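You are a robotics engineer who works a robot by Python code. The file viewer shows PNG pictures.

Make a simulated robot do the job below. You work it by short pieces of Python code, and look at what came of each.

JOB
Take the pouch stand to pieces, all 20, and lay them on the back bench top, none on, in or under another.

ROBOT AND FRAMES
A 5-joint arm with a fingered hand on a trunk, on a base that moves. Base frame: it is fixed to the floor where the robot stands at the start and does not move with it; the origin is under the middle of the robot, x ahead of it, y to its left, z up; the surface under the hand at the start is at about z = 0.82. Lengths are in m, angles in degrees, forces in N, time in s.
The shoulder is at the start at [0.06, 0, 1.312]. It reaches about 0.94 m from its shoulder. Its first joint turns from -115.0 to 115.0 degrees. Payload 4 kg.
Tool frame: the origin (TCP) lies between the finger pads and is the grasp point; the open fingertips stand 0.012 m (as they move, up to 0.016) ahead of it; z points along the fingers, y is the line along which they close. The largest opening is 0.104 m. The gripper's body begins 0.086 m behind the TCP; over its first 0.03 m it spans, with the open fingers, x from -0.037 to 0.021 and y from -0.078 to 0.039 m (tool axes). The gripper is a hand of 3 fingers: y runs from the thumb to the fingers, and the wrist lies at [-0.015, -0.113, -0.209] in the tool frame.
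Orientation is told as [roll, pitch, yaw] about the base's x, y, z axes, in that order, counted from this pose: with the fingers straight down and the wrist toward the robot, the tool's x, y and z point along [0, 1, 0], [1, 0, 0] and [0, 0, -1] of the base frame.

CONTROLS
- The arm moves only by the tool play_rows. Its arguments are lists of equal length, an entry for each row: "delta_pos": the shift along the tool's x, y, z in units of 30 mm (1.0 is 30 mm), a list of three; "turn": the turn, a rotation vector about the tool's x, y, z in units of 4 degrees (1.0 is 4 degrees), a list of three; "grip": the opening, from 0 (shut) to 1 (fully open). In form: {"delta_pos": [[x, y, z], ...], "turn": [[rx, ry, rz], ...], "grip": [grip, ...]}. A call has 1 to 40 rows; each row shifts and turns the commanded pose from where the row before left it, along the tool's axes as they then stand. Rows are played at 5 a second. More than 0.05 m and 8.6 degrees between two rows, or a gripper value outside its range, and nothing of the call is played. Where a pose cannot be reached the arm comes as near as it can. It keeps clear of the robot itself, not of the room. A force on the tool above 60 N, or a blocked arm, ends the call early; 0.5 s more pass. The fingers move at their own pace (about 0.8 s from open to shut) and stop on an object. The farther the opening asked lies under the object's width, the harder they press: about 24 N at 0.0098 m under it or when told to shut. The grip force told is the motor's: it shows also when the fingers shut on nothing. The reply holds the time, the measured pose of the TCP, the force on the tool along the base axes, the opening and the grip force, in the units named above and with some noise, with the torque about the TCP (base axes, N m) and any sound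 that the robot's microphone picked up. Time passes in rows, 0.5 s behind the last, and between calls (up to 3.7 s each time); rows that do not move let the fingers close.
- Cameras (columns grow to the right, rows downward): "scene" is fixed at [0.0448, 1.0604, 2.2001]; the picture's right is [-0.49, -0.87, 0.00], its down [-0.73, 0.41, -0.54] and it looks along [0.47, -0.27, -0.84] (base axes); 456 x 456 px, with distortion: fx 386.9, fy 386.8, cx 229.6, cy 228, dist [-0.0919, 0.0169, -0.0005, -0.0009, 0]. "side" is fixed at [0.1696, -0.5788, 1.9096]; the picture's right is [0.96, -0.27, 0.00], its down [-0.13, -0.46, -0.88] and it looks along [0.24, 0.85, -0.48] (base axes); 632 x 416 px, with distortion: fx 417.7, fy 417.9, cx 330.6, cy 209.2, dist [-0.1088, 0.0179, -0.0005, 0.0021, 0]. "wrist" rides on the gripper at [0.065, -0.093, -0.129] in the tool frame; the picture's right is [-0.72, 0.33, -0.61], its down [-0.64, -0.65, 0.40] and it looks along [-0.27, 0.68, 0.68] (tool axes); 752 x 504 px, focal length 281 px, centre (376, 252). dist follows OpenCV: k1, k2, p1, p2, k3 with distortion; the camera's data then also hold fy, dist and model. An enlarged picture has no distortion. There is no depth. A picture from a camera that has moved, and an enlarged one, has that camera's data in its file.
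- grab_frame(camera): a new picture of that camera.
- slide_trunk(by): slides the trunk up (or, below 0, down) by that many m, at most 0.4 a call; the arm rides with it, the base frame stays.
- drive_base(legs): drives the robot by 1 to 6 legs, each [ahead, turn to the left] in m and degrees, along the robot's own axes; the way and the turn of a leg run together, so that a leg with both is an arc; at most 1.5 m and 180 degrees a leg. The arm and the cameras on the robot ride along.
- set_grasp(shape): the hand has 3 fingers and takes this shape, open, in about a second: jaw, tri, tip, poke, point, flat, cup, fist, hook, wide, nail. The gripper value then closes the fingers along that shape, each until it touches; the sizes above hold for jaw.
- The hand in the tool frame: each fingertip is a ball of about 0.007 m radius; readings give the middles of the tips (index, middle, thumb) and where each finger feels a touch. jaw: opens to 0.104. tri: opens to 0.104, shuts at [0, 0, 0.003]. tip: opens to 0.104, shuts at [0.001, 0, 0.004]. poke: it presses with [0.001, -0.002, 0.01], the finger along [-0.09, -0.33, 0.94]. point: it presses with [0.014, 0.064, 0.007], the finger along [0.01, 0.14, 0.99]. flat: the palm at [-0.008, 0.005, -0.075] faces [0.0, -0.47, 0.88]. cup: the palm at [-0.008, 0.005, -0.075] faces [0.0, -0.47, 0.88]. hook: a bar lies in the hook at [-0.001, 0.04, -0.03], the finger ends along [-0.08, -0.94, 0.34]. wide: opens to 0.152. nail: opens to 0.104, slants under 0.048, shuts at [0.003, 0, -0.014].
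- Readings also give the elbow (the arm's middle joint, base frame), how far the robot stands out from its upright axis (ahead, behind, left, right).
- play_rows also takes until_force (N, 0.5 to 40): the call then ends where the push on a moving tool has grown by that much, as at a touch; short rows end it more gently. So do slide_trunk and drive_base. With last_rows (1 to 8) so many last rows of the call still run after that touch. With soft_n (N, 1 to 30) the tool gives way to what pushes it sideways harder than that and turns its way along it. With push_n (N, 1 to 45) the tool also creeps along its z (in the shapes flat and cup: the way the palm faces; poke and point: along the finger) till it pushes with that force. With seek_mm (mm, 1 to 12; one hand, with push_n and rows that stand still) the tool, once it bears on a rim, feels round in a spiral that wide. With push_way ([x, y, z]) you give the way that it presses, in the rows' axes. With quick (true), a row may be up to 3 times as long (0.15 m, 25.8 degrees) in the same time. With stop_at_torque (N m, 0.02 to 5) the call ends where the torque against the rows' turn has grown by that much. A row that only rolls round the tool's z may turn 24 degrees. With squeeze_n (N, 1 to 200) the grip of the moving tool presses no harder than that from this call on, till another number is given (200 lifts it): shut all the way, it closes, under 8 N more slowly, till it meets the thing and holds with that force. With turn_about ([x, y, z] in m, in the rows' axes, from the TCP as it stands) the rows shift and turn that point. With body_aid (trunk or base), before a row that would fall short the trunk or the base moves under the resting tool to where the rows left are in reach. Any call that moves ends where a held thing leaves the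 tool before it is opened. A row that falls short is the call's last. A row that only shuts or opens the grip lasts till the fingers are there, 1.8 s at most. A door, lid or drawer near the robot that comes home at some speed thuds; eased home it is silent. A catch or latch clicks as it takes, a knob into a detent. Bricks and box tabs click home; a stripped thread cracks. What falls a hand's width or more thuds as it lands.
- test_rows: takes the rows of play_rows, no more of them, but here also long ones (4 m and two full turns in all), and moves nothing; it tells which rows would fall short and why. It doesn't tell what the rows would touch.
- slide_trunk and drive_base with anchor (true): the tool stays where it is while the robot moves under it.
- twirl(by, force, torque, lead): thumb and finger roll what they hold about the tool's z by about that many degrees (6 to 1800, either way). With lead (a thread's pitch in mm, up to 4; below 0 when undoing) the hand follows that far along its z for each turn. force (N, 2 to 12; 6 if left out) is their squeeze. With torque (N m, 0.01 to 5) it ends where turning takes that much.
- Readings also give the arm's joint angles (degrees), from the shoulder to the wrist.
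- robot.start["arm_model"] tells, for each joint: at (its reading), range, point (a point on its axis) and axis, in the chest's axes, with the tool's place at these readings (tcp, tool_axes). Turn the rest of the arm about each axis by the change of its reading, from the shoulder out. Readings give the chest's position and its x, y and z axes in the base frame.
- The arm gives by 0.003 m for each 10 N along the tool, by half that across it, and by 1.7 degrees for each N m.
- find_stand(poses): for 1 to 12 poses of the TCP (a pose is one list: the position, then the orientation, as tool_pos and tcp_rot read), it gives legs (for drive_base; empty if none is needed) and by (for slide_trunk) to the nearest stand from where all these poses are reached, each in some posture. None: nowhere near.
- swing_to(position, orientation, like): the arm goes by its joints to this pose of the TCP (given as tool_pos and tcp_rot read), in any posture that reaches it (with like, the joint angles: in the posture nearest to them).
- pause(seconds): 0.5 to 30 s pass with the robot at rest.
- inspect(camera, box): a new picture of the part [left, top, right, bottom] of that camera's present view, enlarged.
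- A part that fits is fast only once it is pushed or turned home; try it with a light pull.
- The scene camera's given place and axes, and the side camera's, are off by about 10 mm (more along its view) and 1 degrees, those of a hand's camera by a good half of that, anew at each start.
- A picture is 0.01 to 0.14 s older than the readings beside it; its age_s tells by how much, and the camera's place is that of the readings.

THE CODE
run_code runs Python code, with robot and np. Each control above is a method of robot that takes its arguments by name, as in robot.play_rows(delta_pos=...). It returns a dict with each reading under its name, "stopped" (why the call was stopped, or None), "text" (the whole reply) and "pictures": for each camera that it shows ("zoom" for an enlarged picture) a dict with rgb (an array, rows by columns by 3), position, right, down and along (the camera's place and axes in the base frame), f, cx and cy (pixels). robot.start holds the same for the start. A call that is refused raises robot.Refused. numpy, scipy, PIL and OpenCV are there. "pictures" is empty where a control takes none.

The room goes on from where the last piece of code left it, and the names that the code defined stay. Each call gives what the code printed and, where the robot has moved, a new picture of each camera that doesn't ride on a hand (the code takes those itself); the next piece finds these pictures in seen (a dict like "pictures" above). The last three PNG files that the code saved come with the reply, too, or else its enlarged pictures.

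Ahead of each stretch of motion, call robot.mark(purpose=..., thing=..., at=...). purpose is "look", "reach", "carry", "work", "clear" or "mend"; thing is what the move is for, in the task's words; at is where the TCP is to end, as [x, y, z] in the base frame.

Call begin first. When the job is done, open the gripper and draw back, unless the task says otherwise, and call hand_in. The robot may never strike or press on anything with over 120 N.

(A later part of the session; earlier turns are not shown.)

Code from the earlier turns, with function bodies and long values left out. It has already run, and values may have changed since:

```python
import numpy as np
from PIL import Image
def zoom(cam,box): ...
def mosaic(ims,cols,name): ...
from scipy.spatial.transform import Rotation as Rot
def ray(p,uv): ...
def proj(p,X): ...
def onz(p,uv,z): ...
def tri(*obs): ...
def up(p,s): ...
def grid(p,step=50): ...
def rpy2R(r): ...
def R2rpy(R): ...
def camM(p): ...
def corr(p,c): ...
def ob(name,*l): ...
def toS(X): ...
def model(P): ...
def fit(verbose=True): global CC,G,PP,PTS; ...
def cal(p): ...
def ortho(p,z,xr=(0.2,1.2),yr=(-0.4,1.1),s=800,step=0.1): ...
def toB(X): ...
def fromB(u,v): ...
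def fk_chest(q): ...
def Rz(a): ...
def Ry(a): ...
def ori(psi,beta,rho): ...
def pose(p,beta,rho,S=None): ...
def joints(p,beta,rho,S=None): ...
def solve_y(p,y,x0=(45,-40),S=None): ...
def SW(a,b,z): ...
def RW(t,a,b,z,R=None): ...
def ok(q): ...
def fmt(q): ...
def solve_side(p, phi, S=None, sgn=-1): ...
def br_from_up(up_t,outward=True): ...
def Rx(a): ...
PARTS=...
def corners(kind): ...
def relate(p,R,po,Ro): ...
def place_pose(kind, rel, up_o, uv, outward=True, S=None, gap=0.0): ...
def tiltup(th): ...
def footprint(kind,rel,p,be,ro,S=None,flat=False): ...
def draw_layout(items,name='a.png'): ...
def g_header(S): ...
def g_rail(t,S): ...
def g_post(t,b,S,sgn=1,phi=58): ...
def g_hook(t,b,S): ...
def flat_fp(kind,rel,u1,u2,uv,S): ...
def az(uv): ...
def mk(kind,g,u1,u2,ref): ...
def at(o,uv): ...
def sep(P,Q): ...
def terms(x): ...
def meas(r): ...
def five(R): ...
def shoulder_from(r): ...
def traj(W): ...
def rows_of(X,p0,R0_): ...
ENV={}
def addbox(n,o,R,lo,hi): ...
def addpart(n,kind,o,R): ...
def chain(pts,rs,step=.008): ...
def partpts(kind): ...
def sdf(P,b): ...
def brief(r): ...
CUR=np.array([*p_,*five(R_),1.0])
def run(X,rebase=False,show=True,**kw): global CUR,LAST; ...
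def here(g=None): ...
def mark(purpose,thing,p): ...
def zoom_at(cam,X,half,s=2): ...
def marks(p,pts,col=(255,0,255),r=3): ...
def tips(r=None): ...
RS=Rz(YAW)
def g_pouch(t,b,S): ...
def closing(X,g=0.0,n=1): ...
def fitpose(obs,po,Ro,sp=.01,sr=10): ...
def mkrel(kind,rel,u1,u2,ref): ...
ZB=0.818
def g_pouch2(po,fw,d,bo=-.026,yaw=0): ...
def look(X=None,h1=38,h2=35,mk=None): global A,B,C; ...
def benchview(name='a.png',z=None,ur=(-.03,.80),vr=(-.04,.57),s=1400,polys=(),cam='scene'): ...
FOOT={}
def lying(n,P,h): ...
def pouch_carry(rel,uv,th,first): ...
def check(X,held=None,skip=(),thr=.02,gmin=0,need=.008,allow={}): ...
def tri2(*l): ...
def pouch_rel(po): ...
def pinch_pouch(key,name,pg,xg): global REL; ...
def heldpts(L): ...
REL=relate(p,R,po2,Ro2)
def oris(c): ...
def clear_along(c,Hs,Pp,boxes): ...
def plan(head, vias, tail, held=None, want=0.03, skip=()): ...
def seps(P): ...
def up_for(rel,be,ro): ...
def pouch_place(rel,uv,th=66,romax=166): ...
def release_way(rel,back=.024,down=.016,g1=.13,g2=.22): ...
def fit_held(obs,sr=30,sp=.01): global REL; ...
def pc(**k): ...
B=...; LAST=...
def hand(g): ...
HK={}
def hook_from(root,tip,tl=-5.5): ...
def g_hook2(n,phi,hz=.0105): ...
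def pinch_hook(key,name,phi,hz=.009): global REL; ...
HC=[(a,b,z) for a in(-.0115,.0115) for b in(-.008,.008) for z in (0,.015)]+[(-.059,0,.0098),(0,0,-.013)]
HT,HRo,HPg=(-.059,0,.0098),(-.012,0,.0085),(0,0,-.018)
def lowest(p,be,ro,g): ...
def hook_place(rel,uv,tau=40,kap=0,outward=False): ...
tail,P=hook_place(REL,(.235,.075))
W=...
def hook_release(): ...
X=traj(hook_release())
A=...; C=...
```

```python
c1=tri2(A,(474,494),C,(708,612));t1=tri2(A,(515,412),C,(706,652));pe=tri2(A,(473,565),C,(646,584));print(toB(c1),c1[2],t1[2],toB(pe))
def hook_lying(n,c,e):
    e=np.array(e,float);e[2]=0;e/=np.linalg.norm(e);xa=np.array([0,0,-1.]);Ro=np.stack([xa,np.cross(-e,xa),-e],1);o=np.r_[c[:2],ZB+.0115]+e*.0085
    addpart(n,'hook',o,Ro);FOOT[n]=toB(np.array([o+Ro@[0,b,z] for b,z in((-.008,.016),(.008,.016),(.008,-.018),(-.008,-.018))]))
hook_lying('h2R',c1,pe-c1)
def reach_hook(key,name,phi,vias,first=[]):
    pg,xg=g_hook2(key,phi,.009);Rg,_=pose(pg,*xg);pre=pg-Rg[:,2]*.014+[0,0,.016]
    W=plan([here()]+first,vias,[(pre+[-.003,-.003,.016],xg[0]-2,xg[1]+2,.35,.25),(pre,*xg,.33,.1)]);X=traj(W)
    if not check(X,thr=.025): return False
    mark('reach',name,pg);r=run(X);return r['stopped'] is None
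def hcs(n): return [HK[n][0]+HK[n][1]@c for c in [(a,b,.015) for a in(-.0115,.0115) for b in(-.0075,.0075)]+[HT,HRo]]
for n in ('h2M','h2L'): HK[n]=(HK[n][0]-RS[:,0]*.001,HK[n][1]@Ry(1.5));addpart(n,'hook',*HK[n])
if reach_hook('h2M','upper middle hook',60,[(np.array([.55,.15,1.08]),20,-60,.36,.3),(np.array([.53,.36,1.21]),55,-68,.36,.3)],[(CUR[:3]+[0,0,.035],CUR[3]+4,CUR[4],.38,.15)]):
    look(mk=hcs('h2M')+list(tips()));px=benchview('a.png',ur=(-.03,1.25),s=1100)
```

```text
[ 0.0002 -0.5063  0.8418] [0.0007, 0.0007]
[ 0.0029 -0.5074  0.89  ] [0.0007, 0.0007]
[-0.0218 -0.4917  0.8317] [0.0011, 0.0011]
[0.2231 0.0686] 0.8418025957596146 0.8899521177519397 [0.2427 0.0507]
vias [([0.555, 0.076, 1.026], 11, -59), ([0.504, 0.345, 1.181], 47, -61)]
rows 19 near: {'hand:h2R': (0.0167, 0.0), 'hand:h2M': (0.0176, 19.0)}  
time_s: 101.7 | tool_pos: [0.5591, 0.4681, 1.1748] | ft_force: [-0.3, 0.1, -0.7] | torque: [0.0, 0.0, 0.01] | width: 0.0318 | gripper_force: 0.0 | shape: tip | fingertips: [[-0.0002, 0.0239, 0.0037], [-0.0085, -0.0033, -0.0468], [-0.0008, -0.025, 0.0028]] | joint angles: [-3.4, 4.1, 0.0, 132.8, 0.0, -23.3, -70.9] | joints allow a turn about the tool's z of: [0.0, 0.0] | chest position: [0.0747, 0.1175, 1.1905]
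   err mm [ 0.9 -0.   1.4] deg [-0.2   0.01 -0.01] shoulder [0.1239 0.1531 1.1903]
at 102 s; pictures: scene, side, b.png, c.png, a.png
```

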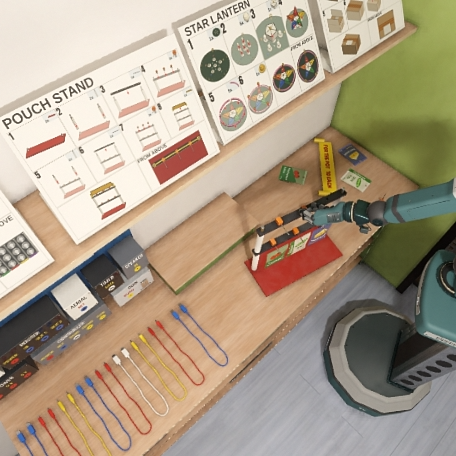

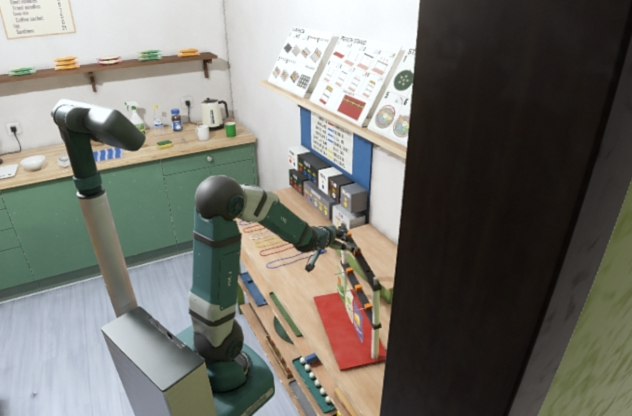

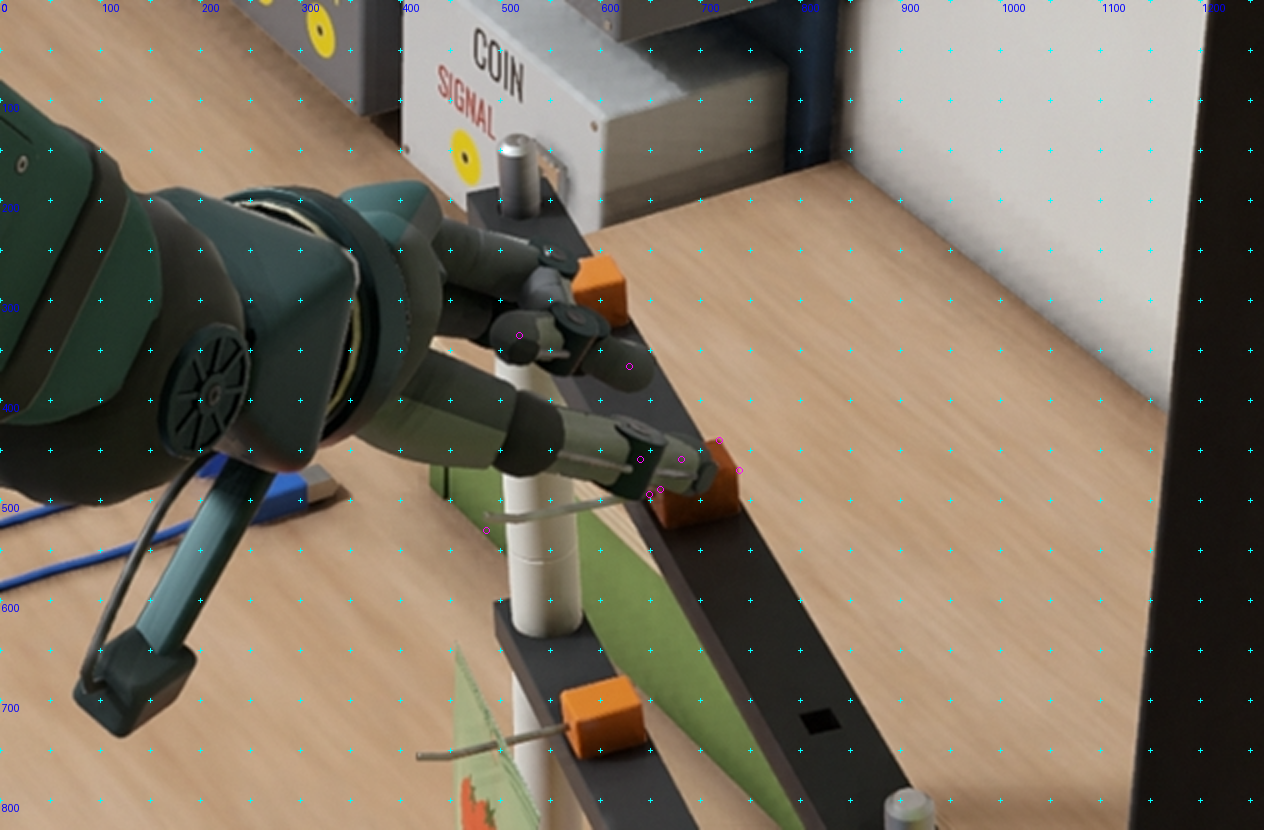

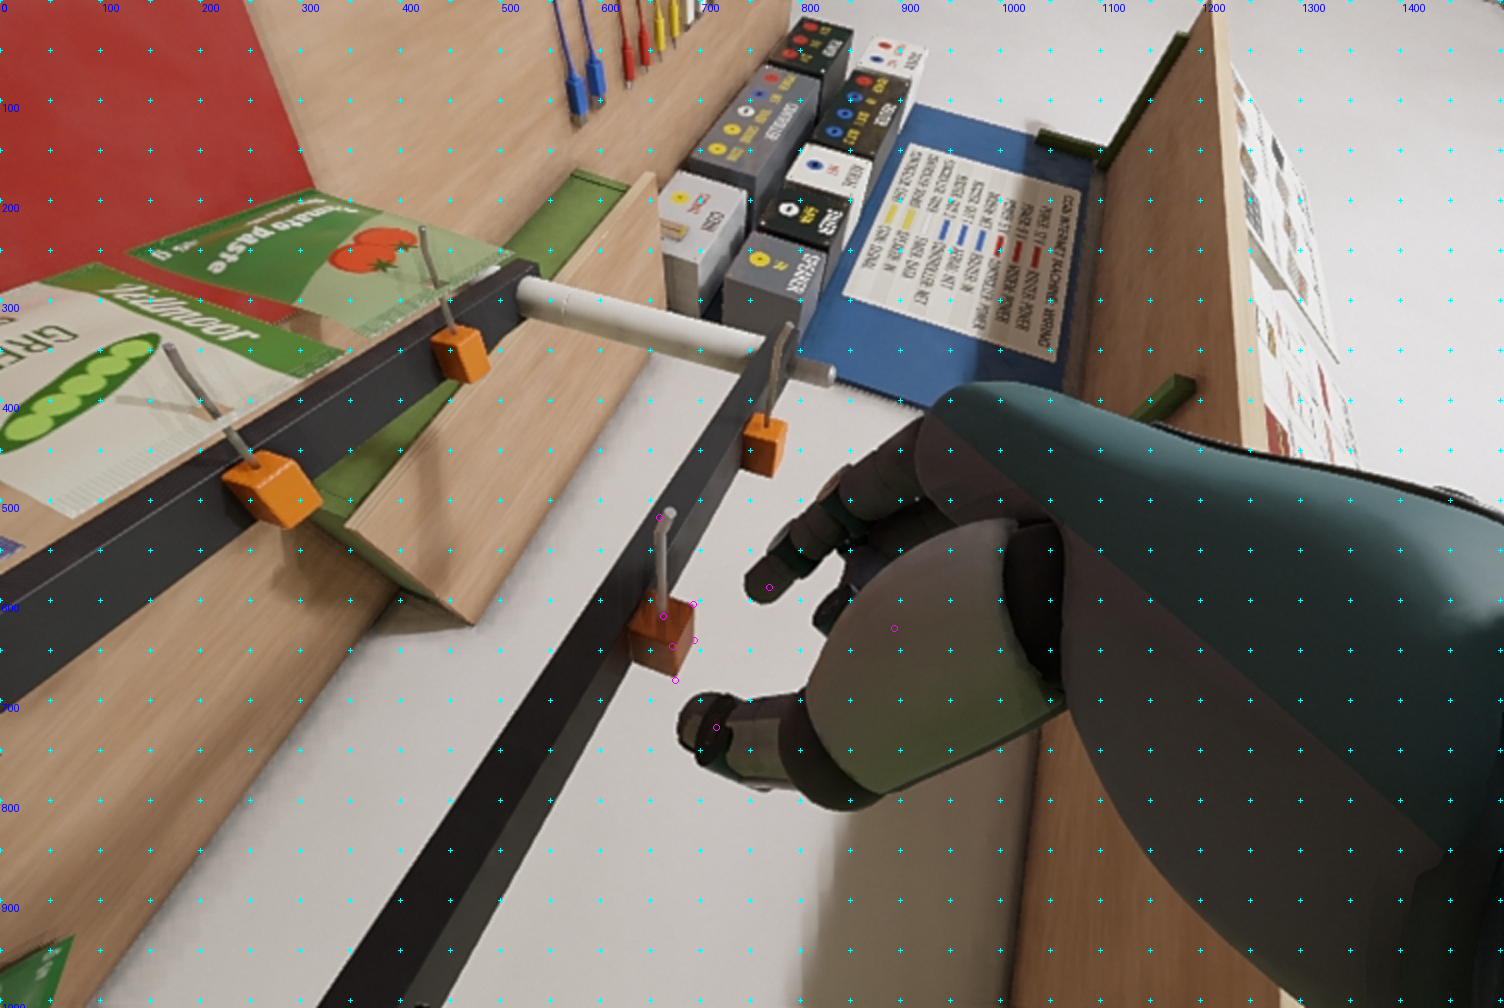

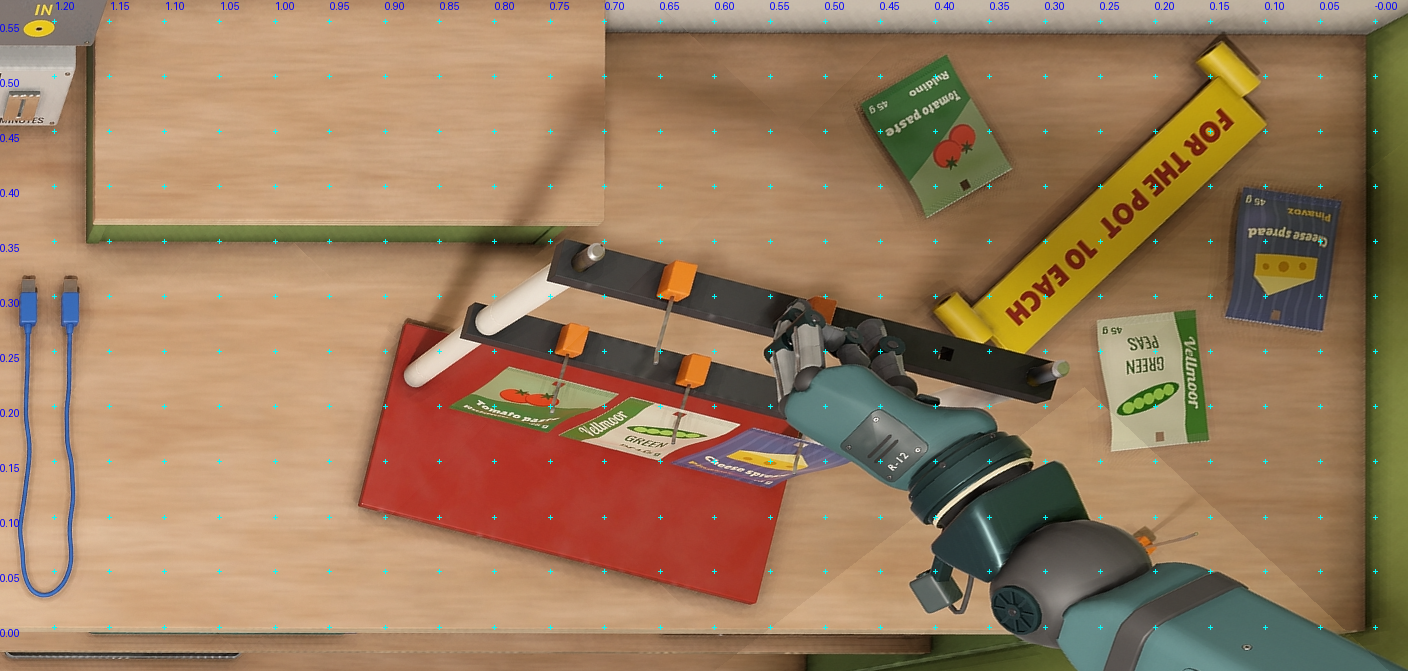

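```python
def align_hook():
    global REL
    c=REL[0]+REL[1]@[0,0,.009];Q=Rot.align_vectors([[0,1,0]],[REL[1][:,1]])[0].as_matrix();R1=Q@REL[1];c[1]=-.001;REL=(c-R1@[0,0,.009],R1)
def hook_place(rel,uv,gap=.0005):
    be,ro=br_from_up(rel[1]@np.array([-1.,0,0]),True)
    p=np.array([*fromB(*uv),.84]);R,_=pose(p,be,ro);p[2]+=ZB+gap-((corners('hook')@rel[1].T+rel[0])@R.T+p)[:,2].min()
    o=p+R@rel[0];Ro=R@rel[1];P=toB(np.array([o+Ro@[0,b,z] for b,z in((-.008,.016),(.008,.016),(.008,-.018),(-.008,-.018))]))
    print('place',p,round(be),round(ro),fmt(joints(p,be,ro)[0]),'finger gap',round(lowest(p,be,ro,.13)-ZB,4),P.mean(0),{k:v for k,v in seps(P).items() if v<.06})
    return [(p+[0,0,.04],be,ro-3,0,.25),(p,be,ro,0,.07)],P,(o,Ro)
if pinch_hook('h2M','upper middle hook',60):
    align_hook();print(REL)
    look(h1=38,mk=heldpts([HT,HRo,HPg]))
    tail,P,POSE=hook_place(REL,(.305,.055))
    W=plan([here(),(CUR[:3]+[-.004,-.002,.018],CUR[3]-2,CUR[4]+2,0,.15)],[(np.array([.50,.30,1.17]),50,-45,0,.3),(np.array([.53,.10,1.0]),42,10,0,.3)],tail,('hook',REL))
    X=traj(W);print(check(X,('hook',REL),thr=.03,gmin=.13,allow={'part:bench':-.001,'hand:bench':.002,'part:R2':.001}))
```

```text
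rows 4 near: {'hand:h2M': (0.008, 4.0), 'hand:R2': (0.0018, 4.0)}  
time_s: 104.3 | tool_pos: [0.5702, 0.4679, 1.1516] | ft_force: [0.3, -0.4, 0.4] | torque: [0.02, -0.01, 0.0] | width: 0.0095 | gripper_force: 10.0 | shape: tip | fingertips: [[0.0006, 0.0108, 0.0037], [-0.0081, -0.0029, -0.0513], [-0.0002, -0.0146, 0.0033]] | touch: [[0.0012, 0.0066, 0.0042], -, [-0.0005, -0.0091, 0.0032]] | joint angles: [-2.6, 8.7, 0.0, 132.0, 0.0, -27.1, -71.0] | joints allow a turn about the tool's z of: [0.0, 0.0] | chest position: [0.0747, 0.1176, 1.1904]
   err mm [-0.1  0.4  1.2] deg [-0.2  -0.09  0.04] shoulder [0.1222 0.1524 1.1904]
at 104 s; pictures: scene, side
```

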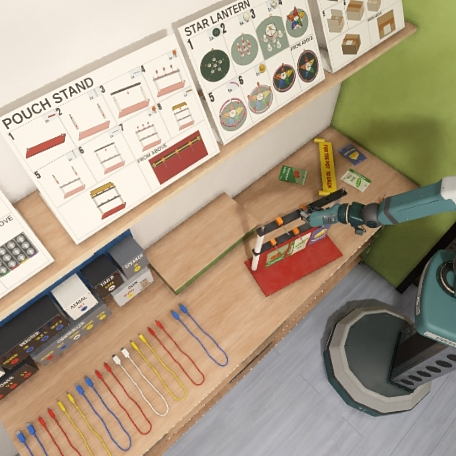

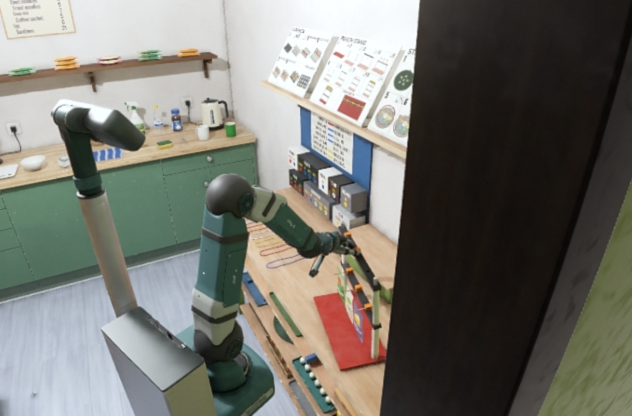

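```python
Z=up(zoom('wrist',[290,250,440,350]),1.5);Image.fromarray(Z['rgb']).save('a.png')
B=zoom_at('side',CUR[:3],35,1.5);Image.fromarray(B['rgb']).save('b.png')
```

```text
at 104 s; pictures: a.png, b.png
```

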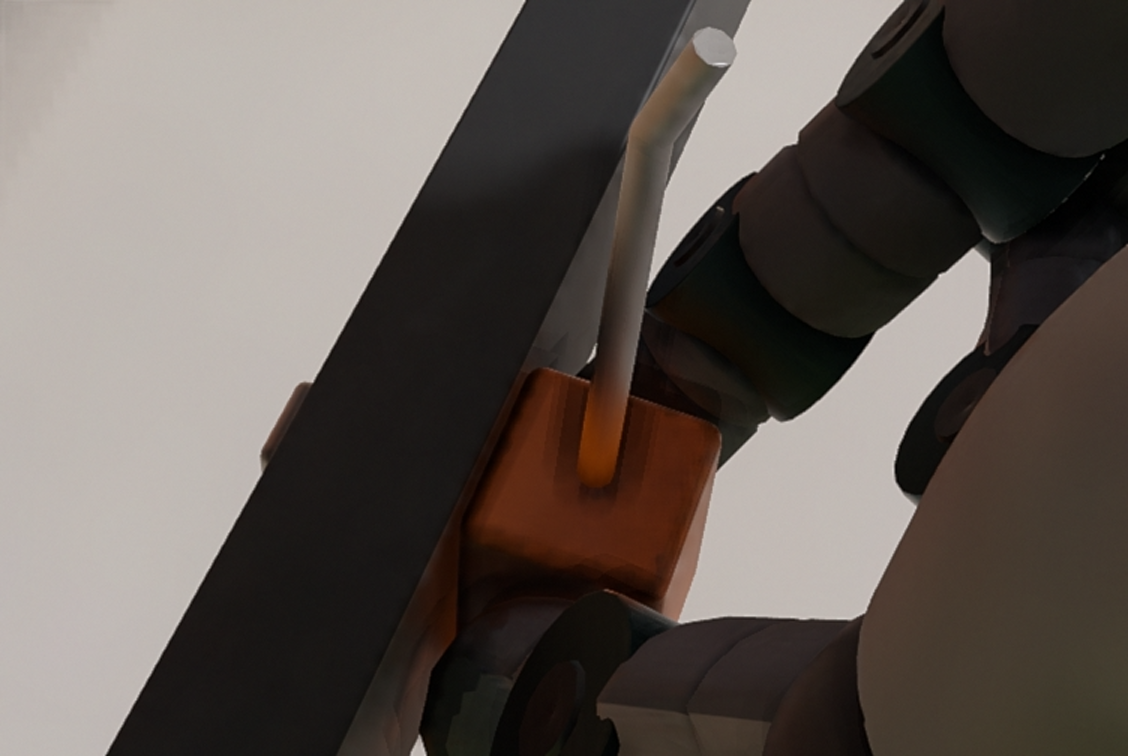

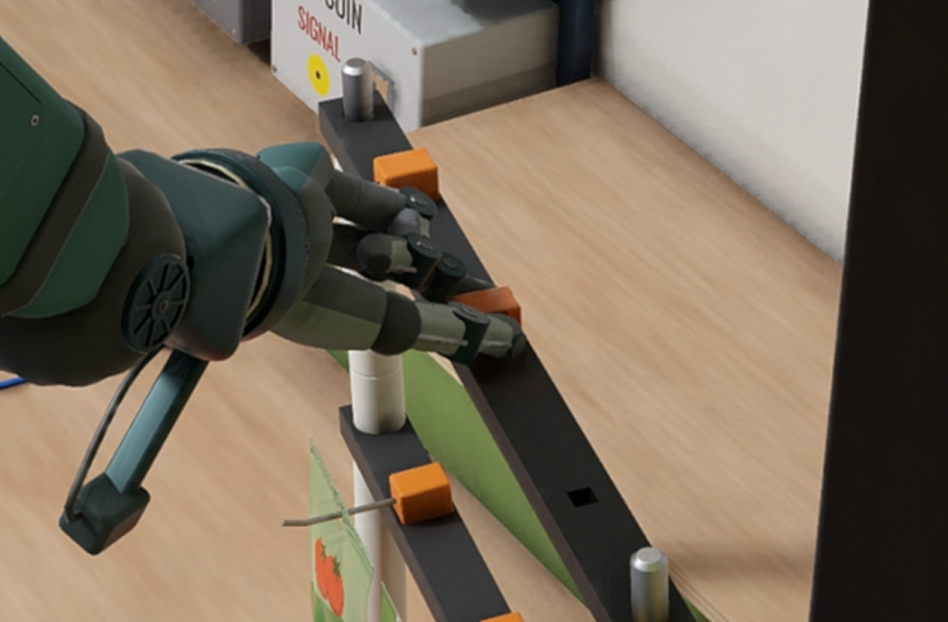

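```python
def gap_of(r):
    t=[x for x in r.get('touch',[]) if x is not None and not isinstance(x,str)];return np.linalg.norm(np.subtract(t[0],t[-1])) if len(t)>1 else 0
def lift_hook(key,name):
    global REL
    REL=relate(CUR[:3],pose(CUR[:3],*CUR[3:5])[0],*HK[key]);ENV.pop(key)
    e=CUR[:3]+Ry(-4)[:,2]*.024
    mark('work',name+': lift it out of the rail',e);r=run(traj([here(),(e,CUR[3],CUR[4],0,.05)]),until_force=4);align_hook()
    return r['stopped'] is None and .012<gap_of(r)<.021
def pinch_hook(key,name,phi,hz=.009):
    pg,xg=g_hook2(key,phi,hz)
    X=traj([here(),(pg,*xg,.30,.05)])
    if not check(X,thr=.01,need=0): return False
    mark('reach',name,pg);r=run(closing(X),squeeze_n=10)
    return r['stopped'] is None and .012<gap_of(r)<.021 and lift_hook(key,name)
def carry_hook(key,name,uv,vias,rail):
    global P,POSE
    tail,P,POSE=hook_place(REL,uv)
    W=plan([here(),(CUR[:3]+[-.004,-.002,.016],CUR[3]-2,CUR[4]+2,0,.15)],vias,tail,('hook',REL));X=traj(W)
    if not check(X,('hook',REL),thr=.025,gmin=.13,allow={'part:bench':-.001,'hand:bench':.002,'part:'+rail:.001}): return False
    mark('carry',name+' to the bench top',tail[-1][0]);r=run(X);return r['stopped'] is None
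print(LAST['touch'],gap_of(LAST))
if lift_hook('h2M','upper middle hook'):
    Z=up(zoom('wrist',[290,250,440,350]),1);Image.fromarray(marks(Z,heldpts([HT,HRo,HPg]))['rgb']).save('b.png')
    if carry_hook('h2M','upper middle hook',(.305,.055),[(np.array([.50,.30,1.17]),50,-45,0,.3),(np.array([.53,.10,1.0]),42,10,0,.3)],'R2'):
        A=zoom_at('scene',CUR[:3],38);C=up(zoom('wrist',[250,220,500,388]),1.5)
        Image.fromarray(A['rgb']).save('a.png');Image.fromarray(marks(C,heldpts([HT,HRo,HPg]))['rgb']).save('c.png')
```

```text
[[0.0012, 0.0066, 0.0042], None, [-0.0005, -0.0091, 0.0032]] 0.015823400393088712
time_s: 105.7 | tool_pos: [0.5693, 0.4679, 1.175] | ft_force: [0.6, -0.5, -0.1] | torque: [-0.02, 0.04, 0.03] | width: 0.0095 | gripper_force: 9.8 | shape: tip | fingertips: [[0.0006, 0.0108, 0.0037], [-0.0073, -0.0031, -0.0582], [-0.0002, -0.0146, 0.0033]] | touch: [[0.0013, 0.0076, 0.0037], -, [0.0001, -0.0085, 0.0025]] | joint angles: [-2.8, 5.3, 0.0, 131.0, 0.0, -22.7, -71.0] | joints allow a turn about the tool's z of: [0.0, 0.0] | chest position: [0.0747, 0.1175, 1.1905]
   err mm [0.7 0.4 0.6] deg [-0.3  -0.09  0.13] shoulder [0.1233 0.1516 1.1889]
place [0.5592 0.0372 0.8329] 49 48 [ 55  55 134 -58  48] finger gap 0.005 [0.3101 0.0658] {'h2R': 0.047}
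vias [([0.524, 0.318, 1.201], 49, -34), ([0.552, 0.118, 1.0], 43, 15)]
rows 28 near: {'part:R2': (0.0058, 0.0), 'part:bench': (0.0005, 28.0), 'hand:bench': (0.005, 28.0), 'hand:h2R': (0.0193, 28.0)}  
time_s: 111.7 | tool_pos: [0.5597, 0.0376, 0.8337] | ft_force: [-0.9, -0.7, 1.8] | torque: [0.0, 0.01, 0.0] | width: 0.0095 | gripper_force: 9.8 | shape: tip | fingertips: [[0.0006, 0.0108, 0.0037], [-0.0081, -0.0028, -0.0586], [-0.0002, -0.0146, 0.0033]] | touch: [[0.0017, 0.0068, 0.0041], -, [0.0003, -0.0094, 0.0033]] | joint angles: [54.8, 55.1, 0.0, 133.8, 0.0, -57.7, 48.1] | joints allow a turn about the tool's z of: [0.0, 0.0] | chest position: [0.0746, 0.1174, 1.1905]
   err mm [0.5 0.4 0.8] deg [-0.39 -0.14  0.28] shoulder [0.122  0.152  1.1905]
at 112 s; pictures: scene, side, b.png, a.png, c.png
```

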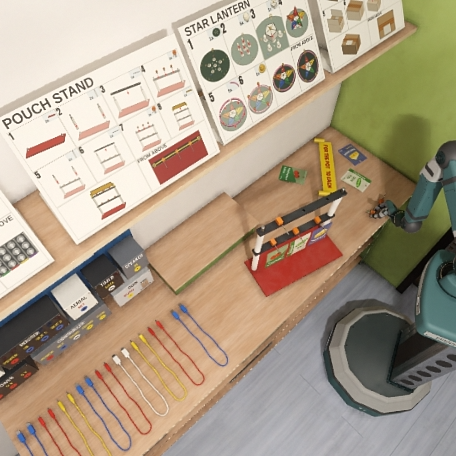

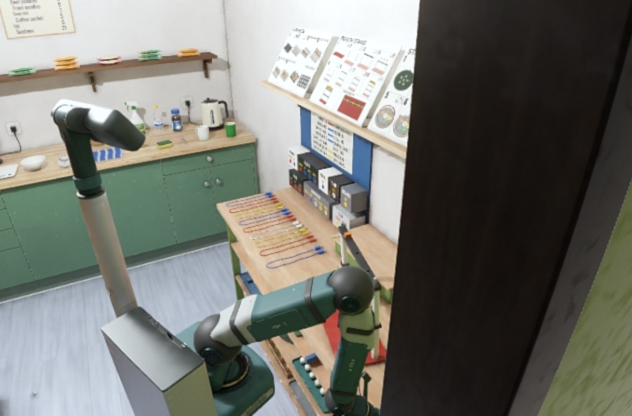

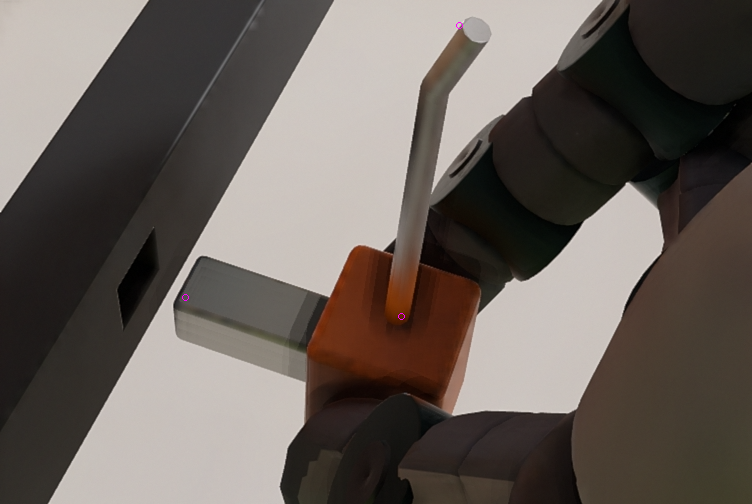

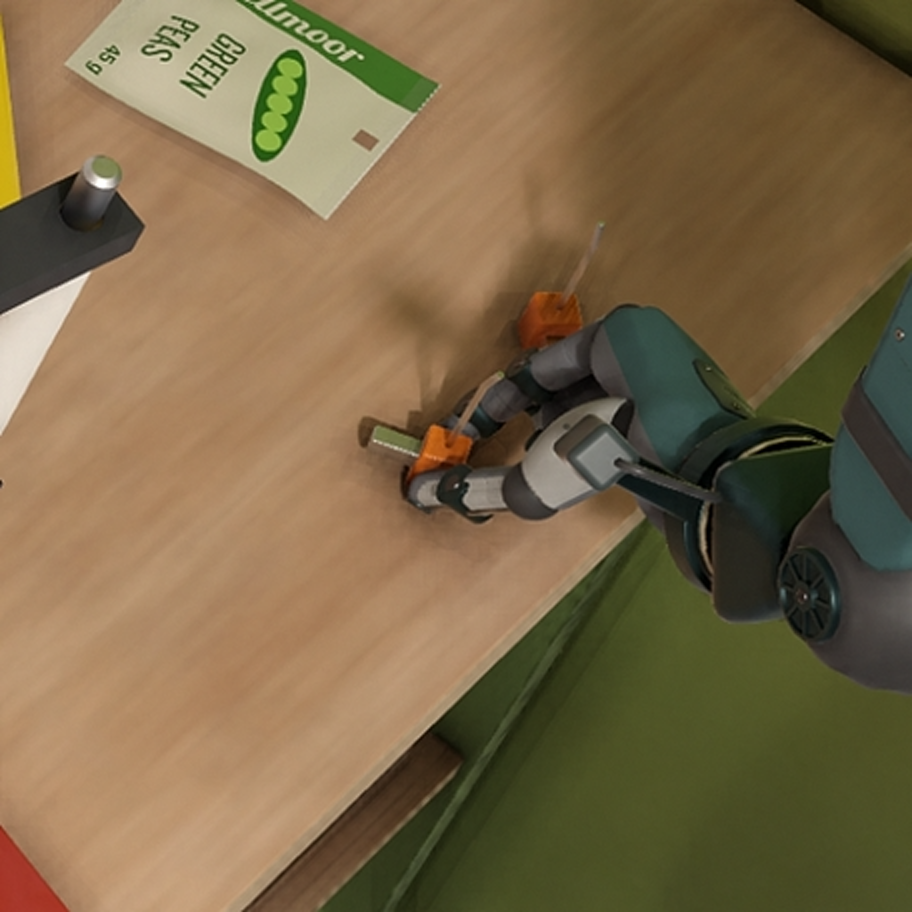

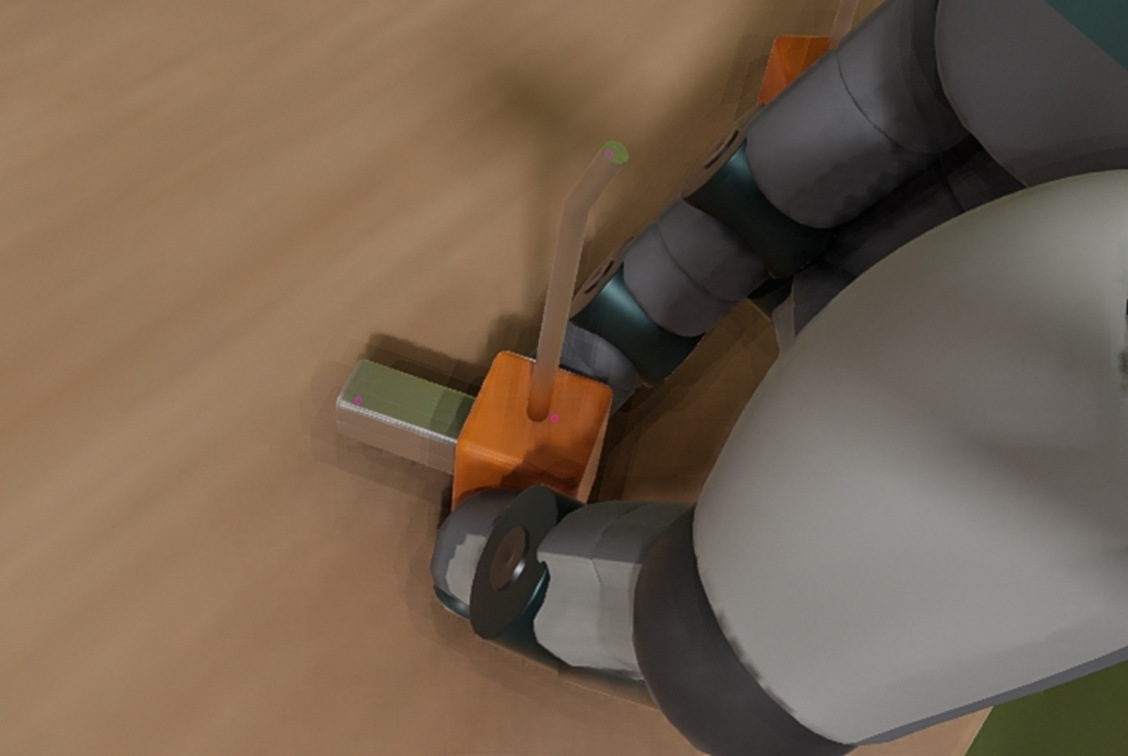

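```python
ZB=.8185
def drop_hook(key,name):
    p=CUR[:3].copy();be,ro=CUR[3:5];R,_=pose(p,be,ro);xh=R[:,0].copy();xh[2]=0;xh/=np.linalg.norm(xh)
    addpart(key,'hook',*POSE);FOOT[key]=P
    X=traj([here(.12),(p+[0,0,.001],be,ro,.27,.02),(p+[0,0,.03]-xh*.002,be,ro,.31,.1),(p+[0,0,.085]-xh*.004,be,ro-5,.33,.2)])
    if not check(X,allow={'hand:bench':.002,'hand:'+key:-.003}): return False
    mark('clear',name,X[-1,:3]);return run(X)['stopped'] is None
if drop_hook('h2M','upper middle hook'):
    if reach_hook('h2L','upper left hook',57,[(np.array([.52,.16,1.06]),45,5,.35,.3),(np.array([.51,.43,1.2]),55,-50,.35,.3)]):
        look(mk=hcs('h2L')+list(tips()));px=benchview('a.png')
```

```text
rows 6 near: {'hand:bench': (0.005, 0.0), 'hand:h2R': (0.0193, 0.0), 'hand:h2M': (-0.0013, 0.0)}  
time_s: 114.0 | tool_pos: [0.5585, 0.0354, 0.917] | ft_force: [-0.2, 0.1, -0.4] | torque: [0.0, -0.01, 0.05] | width: 0.0344 | gripper_force: 0.1 | shape: tip | fingertips: [[-0.0003, 0.0247, 0.0048], [-0.0089, -0.0041, -0.0474], [0.0002, -0.0244, 0.0031]] | joint angles: [55.1, 37.1, 0.0, 141.4, 0.0, -47.3, 43.4] | joints allow a turn about the tool's z of: [0.0, 0.0] | chest position: [0.0747, 0.1174, 1.1904]
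   err mm [ 2.6  0.4 -0.9] deg [ 0.12 -0.25  0.07] shoulder [0.1242 0.1523 1.1889]
vias [([0.52, 0.157, 1.021], 34, 14), ([0.479, 0.376, 1.154], 47, -24)]
rows 26 near: {'hand:h2L': (0.0177, 26.0)}  
time_s: 119.6 | tool_pos: [0.5613, 0.5665, 1.1749] | ft_force: [-0.3, -0.3, -0.6] | torque: [-0.01, 0.01, 0.01] | width: 0.0344 | gripper_force: 0.0 | shape: tip | fingertips: [[-0.0003, 0.0247, 0.0048], [-0.0089, -0.0041, -0.0474], [-0.0002, -0.0247, 0.0029]] | joint angles: [-10.5, 13.2, 0.0, 119.0, 0.0, -16.7, -68.8] | joints allow a turn about the tool's z of: [0.0, 0.0] | chest position: [0.0747, 0.1176, 1.1905]
   err mm [ 1.2 -0.2  0.7] deg [ 0.02 -0.3   0.03] shoulder [0.1232 0.1519 1.1892]
at 120 s; pictures: scene, side, b.png, c.png, a.png
```

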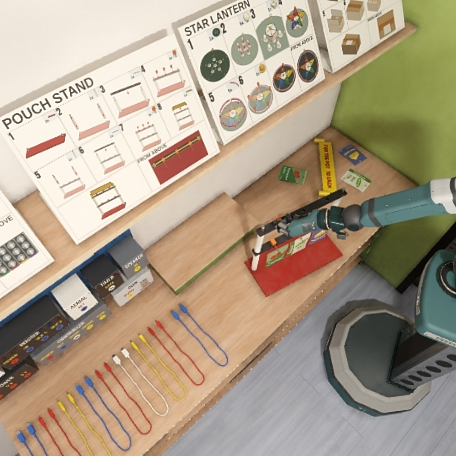

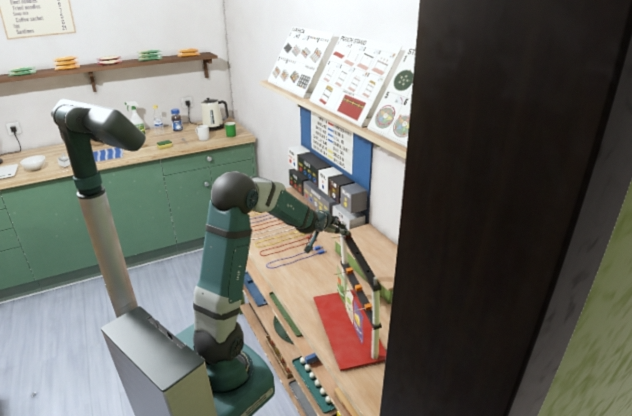

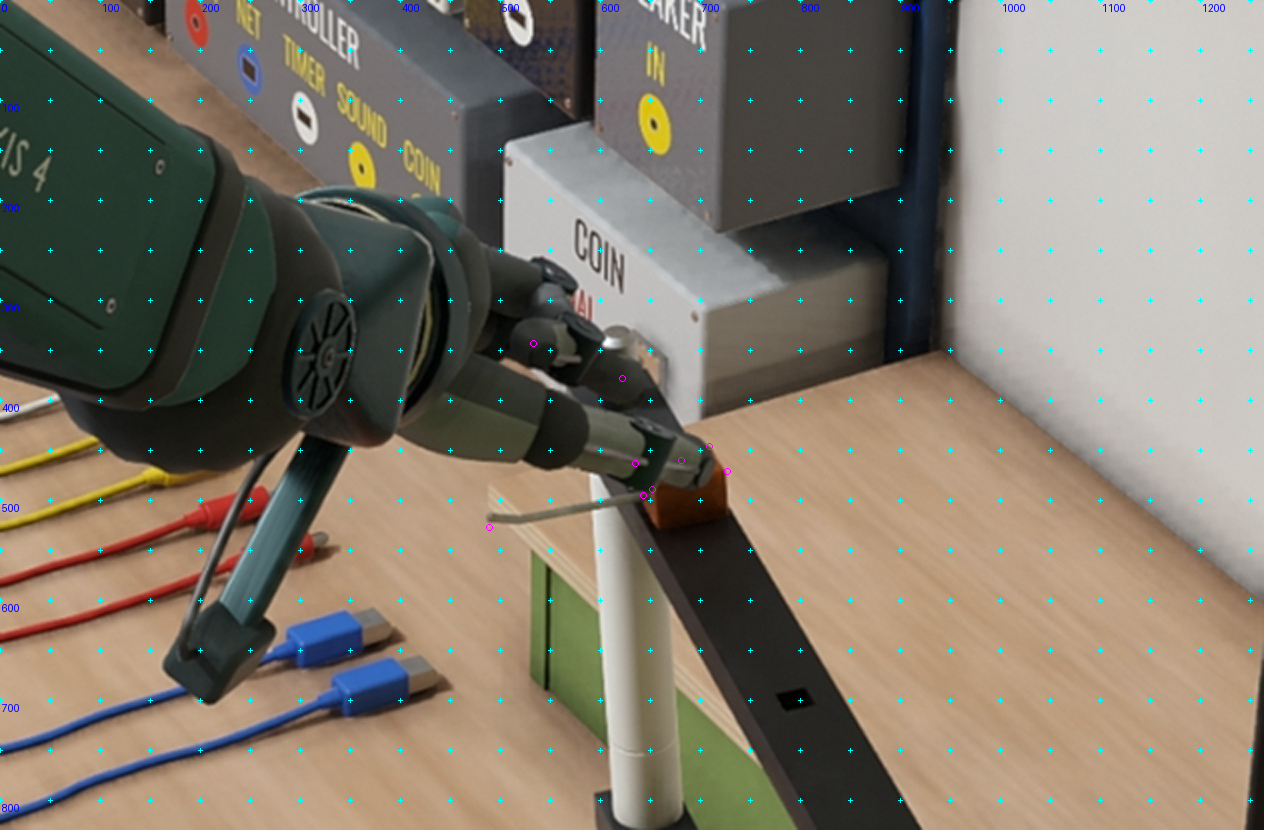

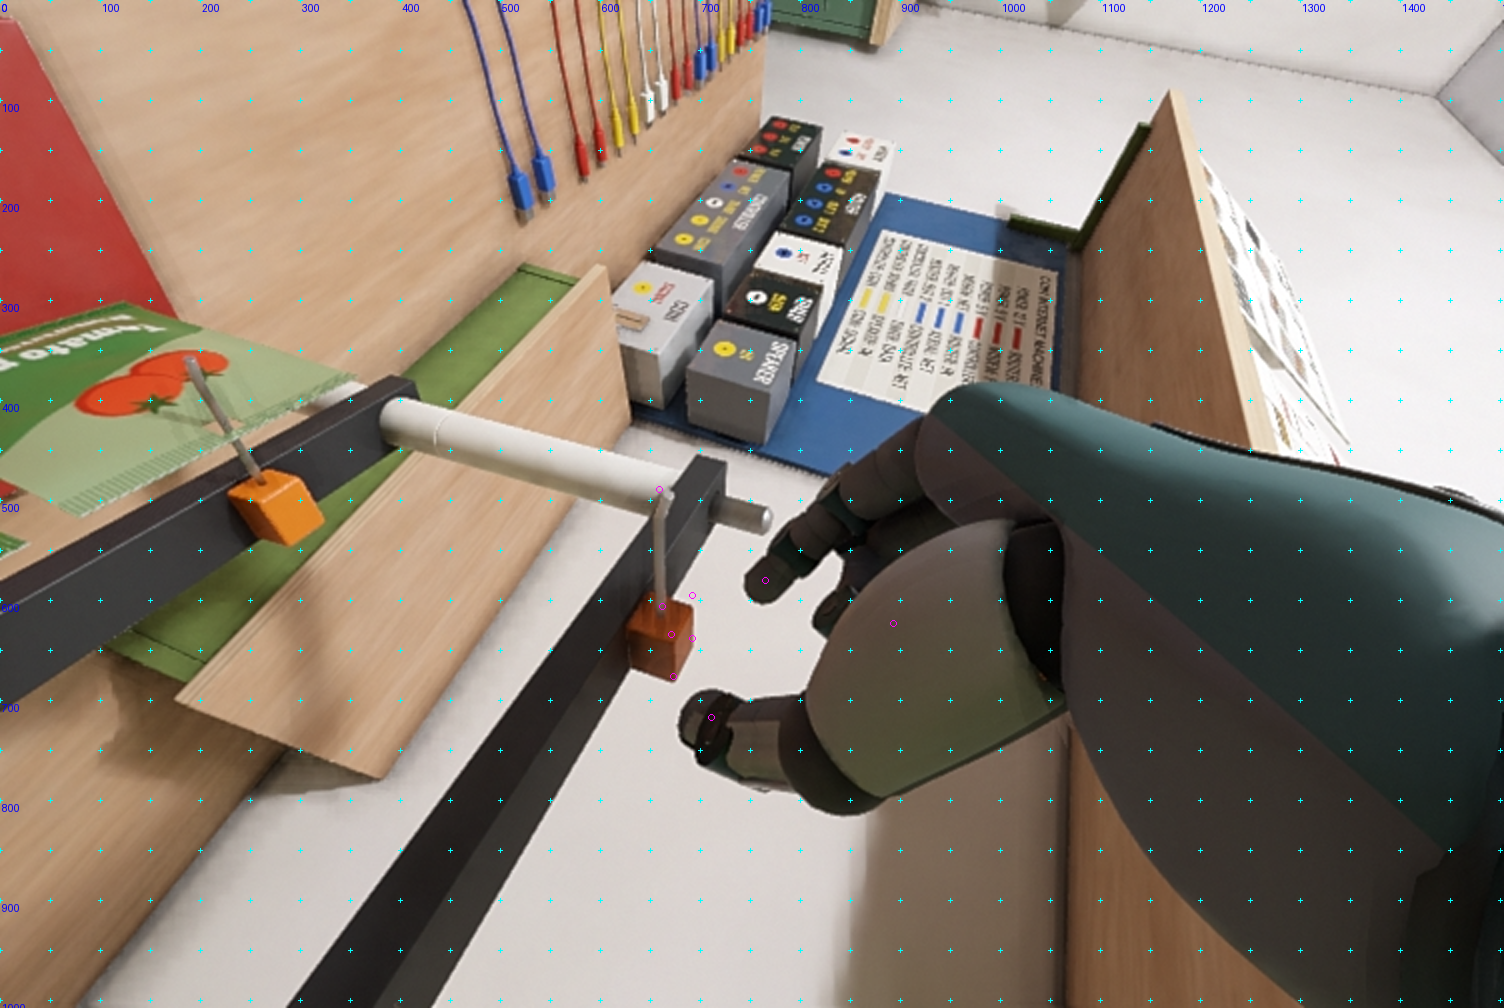

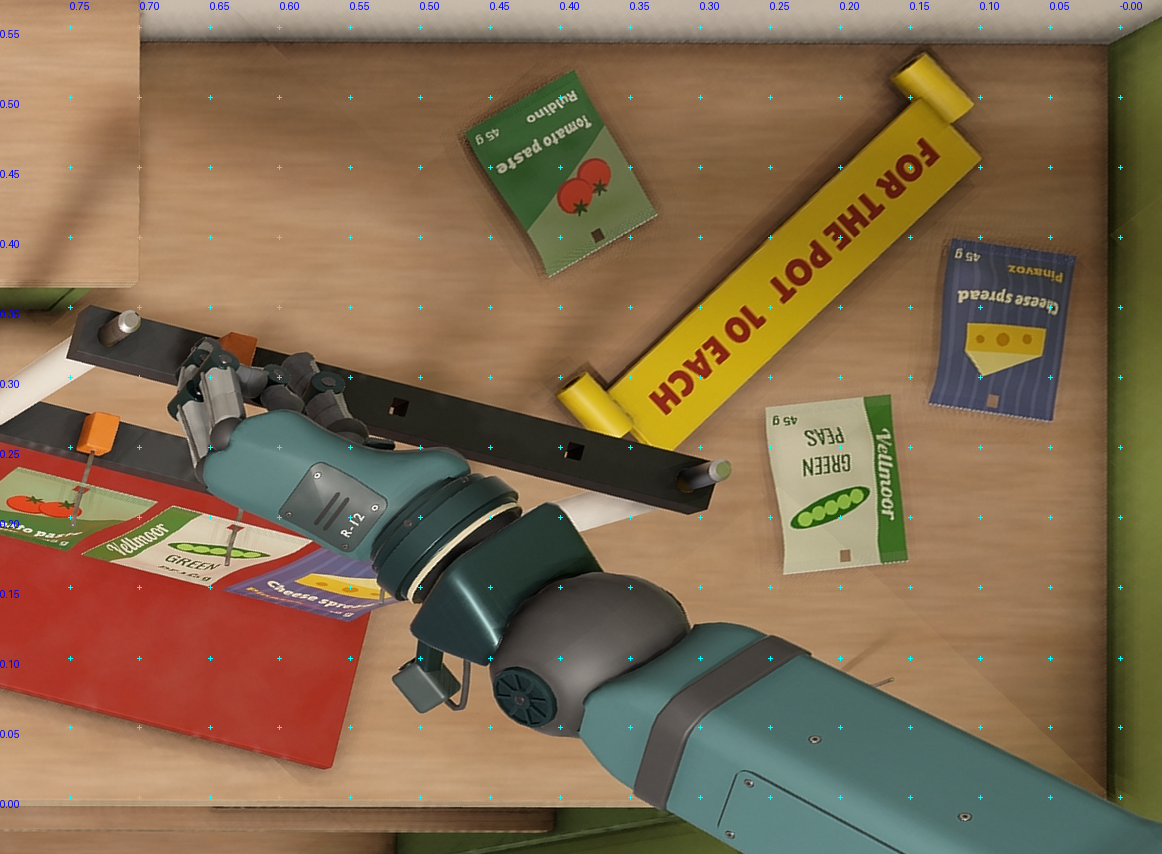

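```python
lying('p2L',[px(574,71),px(657,215),px(548,276),px(463,130)],.014);lying('p2M',[px(766,408),px(891,394),px(907,561),px(784,574)],.014)
def hook_place(rel,uv,gap=.0008):
    be,ro=br_from_up(rel[1]@np.array([-1.,0,0]),True)
    p=np.array([*fromB(*uv),.84]);R,_=pose(p,be,ro);p[2]+=ZB+gap-((corners('hook')@rel[1].T+rel[0])@R.T+p)[:,2].min()
    o=p+R@rel[0];Ro=R@rel[1];P=toB(np.array([o+Ro@[0,b,z] for b,z in((-.008,.016),(.008,.016),(.008,-.018),(-.008,-.018))]))
    print('place',p,round(be),round(ro),fmt(joints(p,be,ro)[0]),'finger gap',round(lowest(p,be,ro,.13)-ZB,4),P.mean(0),{k:v for k,v in seps(P).items() if v<.06})
    return [(p+[0,0,.04],be-2,ro-3,0,.25),(p,be,ro,0,.07)],P,(o,Ro)
if pinch_hook('h2L','upper left hook',57):
    Z=up(zoom('wrist',[290,250,440,350]),1);Image.fromarray(marks(Z,heldpts([HT,HRo,HPg]))['rgb']).save('b.png')
    if carry_hook('h2L','upper left hook',(.39,.075),[(np.array([.49,.38,1.17]),45,-40,0,.3),(np.array([.53,.17,1.0]),36,15,0,.3)],'R2'):
        A=zoom_at('scene',CUR[:3],38);C=up(zoom('wrist',[250,220,500,388]),1.2)
        Image.fromarray(A['rgb']).save('a.png');Image.fromarray(marks(C,heldpts([HT,HRo,HPg]))['rgb']).save('c.png')
```

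```text
rows 4 near: {'hand:h2L': (0.0081, 4.0), 'hand:R2': (0.002, 4.0)}  
time_s: 122.4 | tool_pos: [0.5729, 0.5687, 1.1515] | ft_force: [-0.9, -0.5, 0.5] | torque: [0.05, 0.03, 0.0] | width: 0.013 | gripper_force: 9.8 | shape: tip | fingertips: [[0.0006, 0.0098, 0.0044], [-0.0086, -0.0044, -0.0519], [0.0, -0.0146, 0.0025]] | touch: [[0.0012, 0.0064, 0.0045], -, [0.0, -0.0103, 0.0034]] | joint angles: [-9.8, 17.0, 0.0, 118.3, 0.0, -19.6, -68.8] | joints allow a turn about the tool's z of: [0.0, 0.0] | chest position: [0.0747, 0.1176, 1.1905]
   err mm [1.1 1.3 0.9] deg [-0.09 -0.21  0.17] shoulder [0.1236 0.1532 1.19  ]
time_s: 123.9 | tool_pos: [0.5707, 0.5664, 1.1747] | ft_force: [0.4, 0.6, 0.3] | torque: [-0.01, -0.03, 0.01] | width: 0.0109 | gripper_force: 10.2 | shape: tip | fingertips: [[0.0006, 0.0109, 0.0041], [-0.0094, -0.0019, -0.059], [0.0009, -0.0149, 0.0033]] | touch: [[0.0002, 0.0066, 0.0042], -, [-0.0004, -0.01, 0.0032]] | joint angles: [-9.9, 14.2, 0.0, 117.5, 0.0, -16.0, -68.8] | joints allow a turn about the tool's z of: [0.0, 0.0] | chest position: [0.0746, 0.1175, 1.1905]
   err mm [ 0.6 -1.   0.2] deg [ 0.01 -0.1   0.06] shoulder [0.1234 0.1514 1.1891]
place [0.559  0.1246 0.8336] 50 51 [ 44  57 136 -63  51] finger gap 0.0053 [0.3968 0.085 ] {'h2M': 0.056}
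vias [([0.467, 0.443, 1.158], 47, -25), ([0.512, 0.22, 0.967], 32, 20)]
rows 29 near: {'part:R2': (0.0058, 0.0), 'part:bench': (0.0013, 29.0), 'hand:bench': (0.0058, 29.0), 'hand:h2M': (0.0231, 27.7)}  
time_s: 130.2 | tool_pos: [0.5613, 0.1252, 0.8338] | ft_force: [-0.4, 0.0, -0.1] | torque: [0.03, -0.01, 0.0] | width: 0.0115 | gripper_force: 9.9 | shape: tip | fingertips: [[0.0006, 0.0109, 0.0041], [-0.0094, -0.0019, -0.059], [0.0009, -0.0149, 0.0033]] | touch: [[0.0006, 0.0069, 0.0042], -, [0.0004, -0.0082, 0.0029]] | joint angles: [43.9, 56.6, 0.0, 136.3, 0.0, -63.4, 51.4] | joints allow a turn about the tool's z of: [0.0, 0.0] | chest position: [0.0748, 0.1175, 1.1905]
   err mm [2.3 0.6 0.2] deg [ 0.06 -0.21  0.1 ] shoulder [0.1241 0.1521 1.1898]
at 130 s; pictures: scene, side, b.png, a.png, c.png
```

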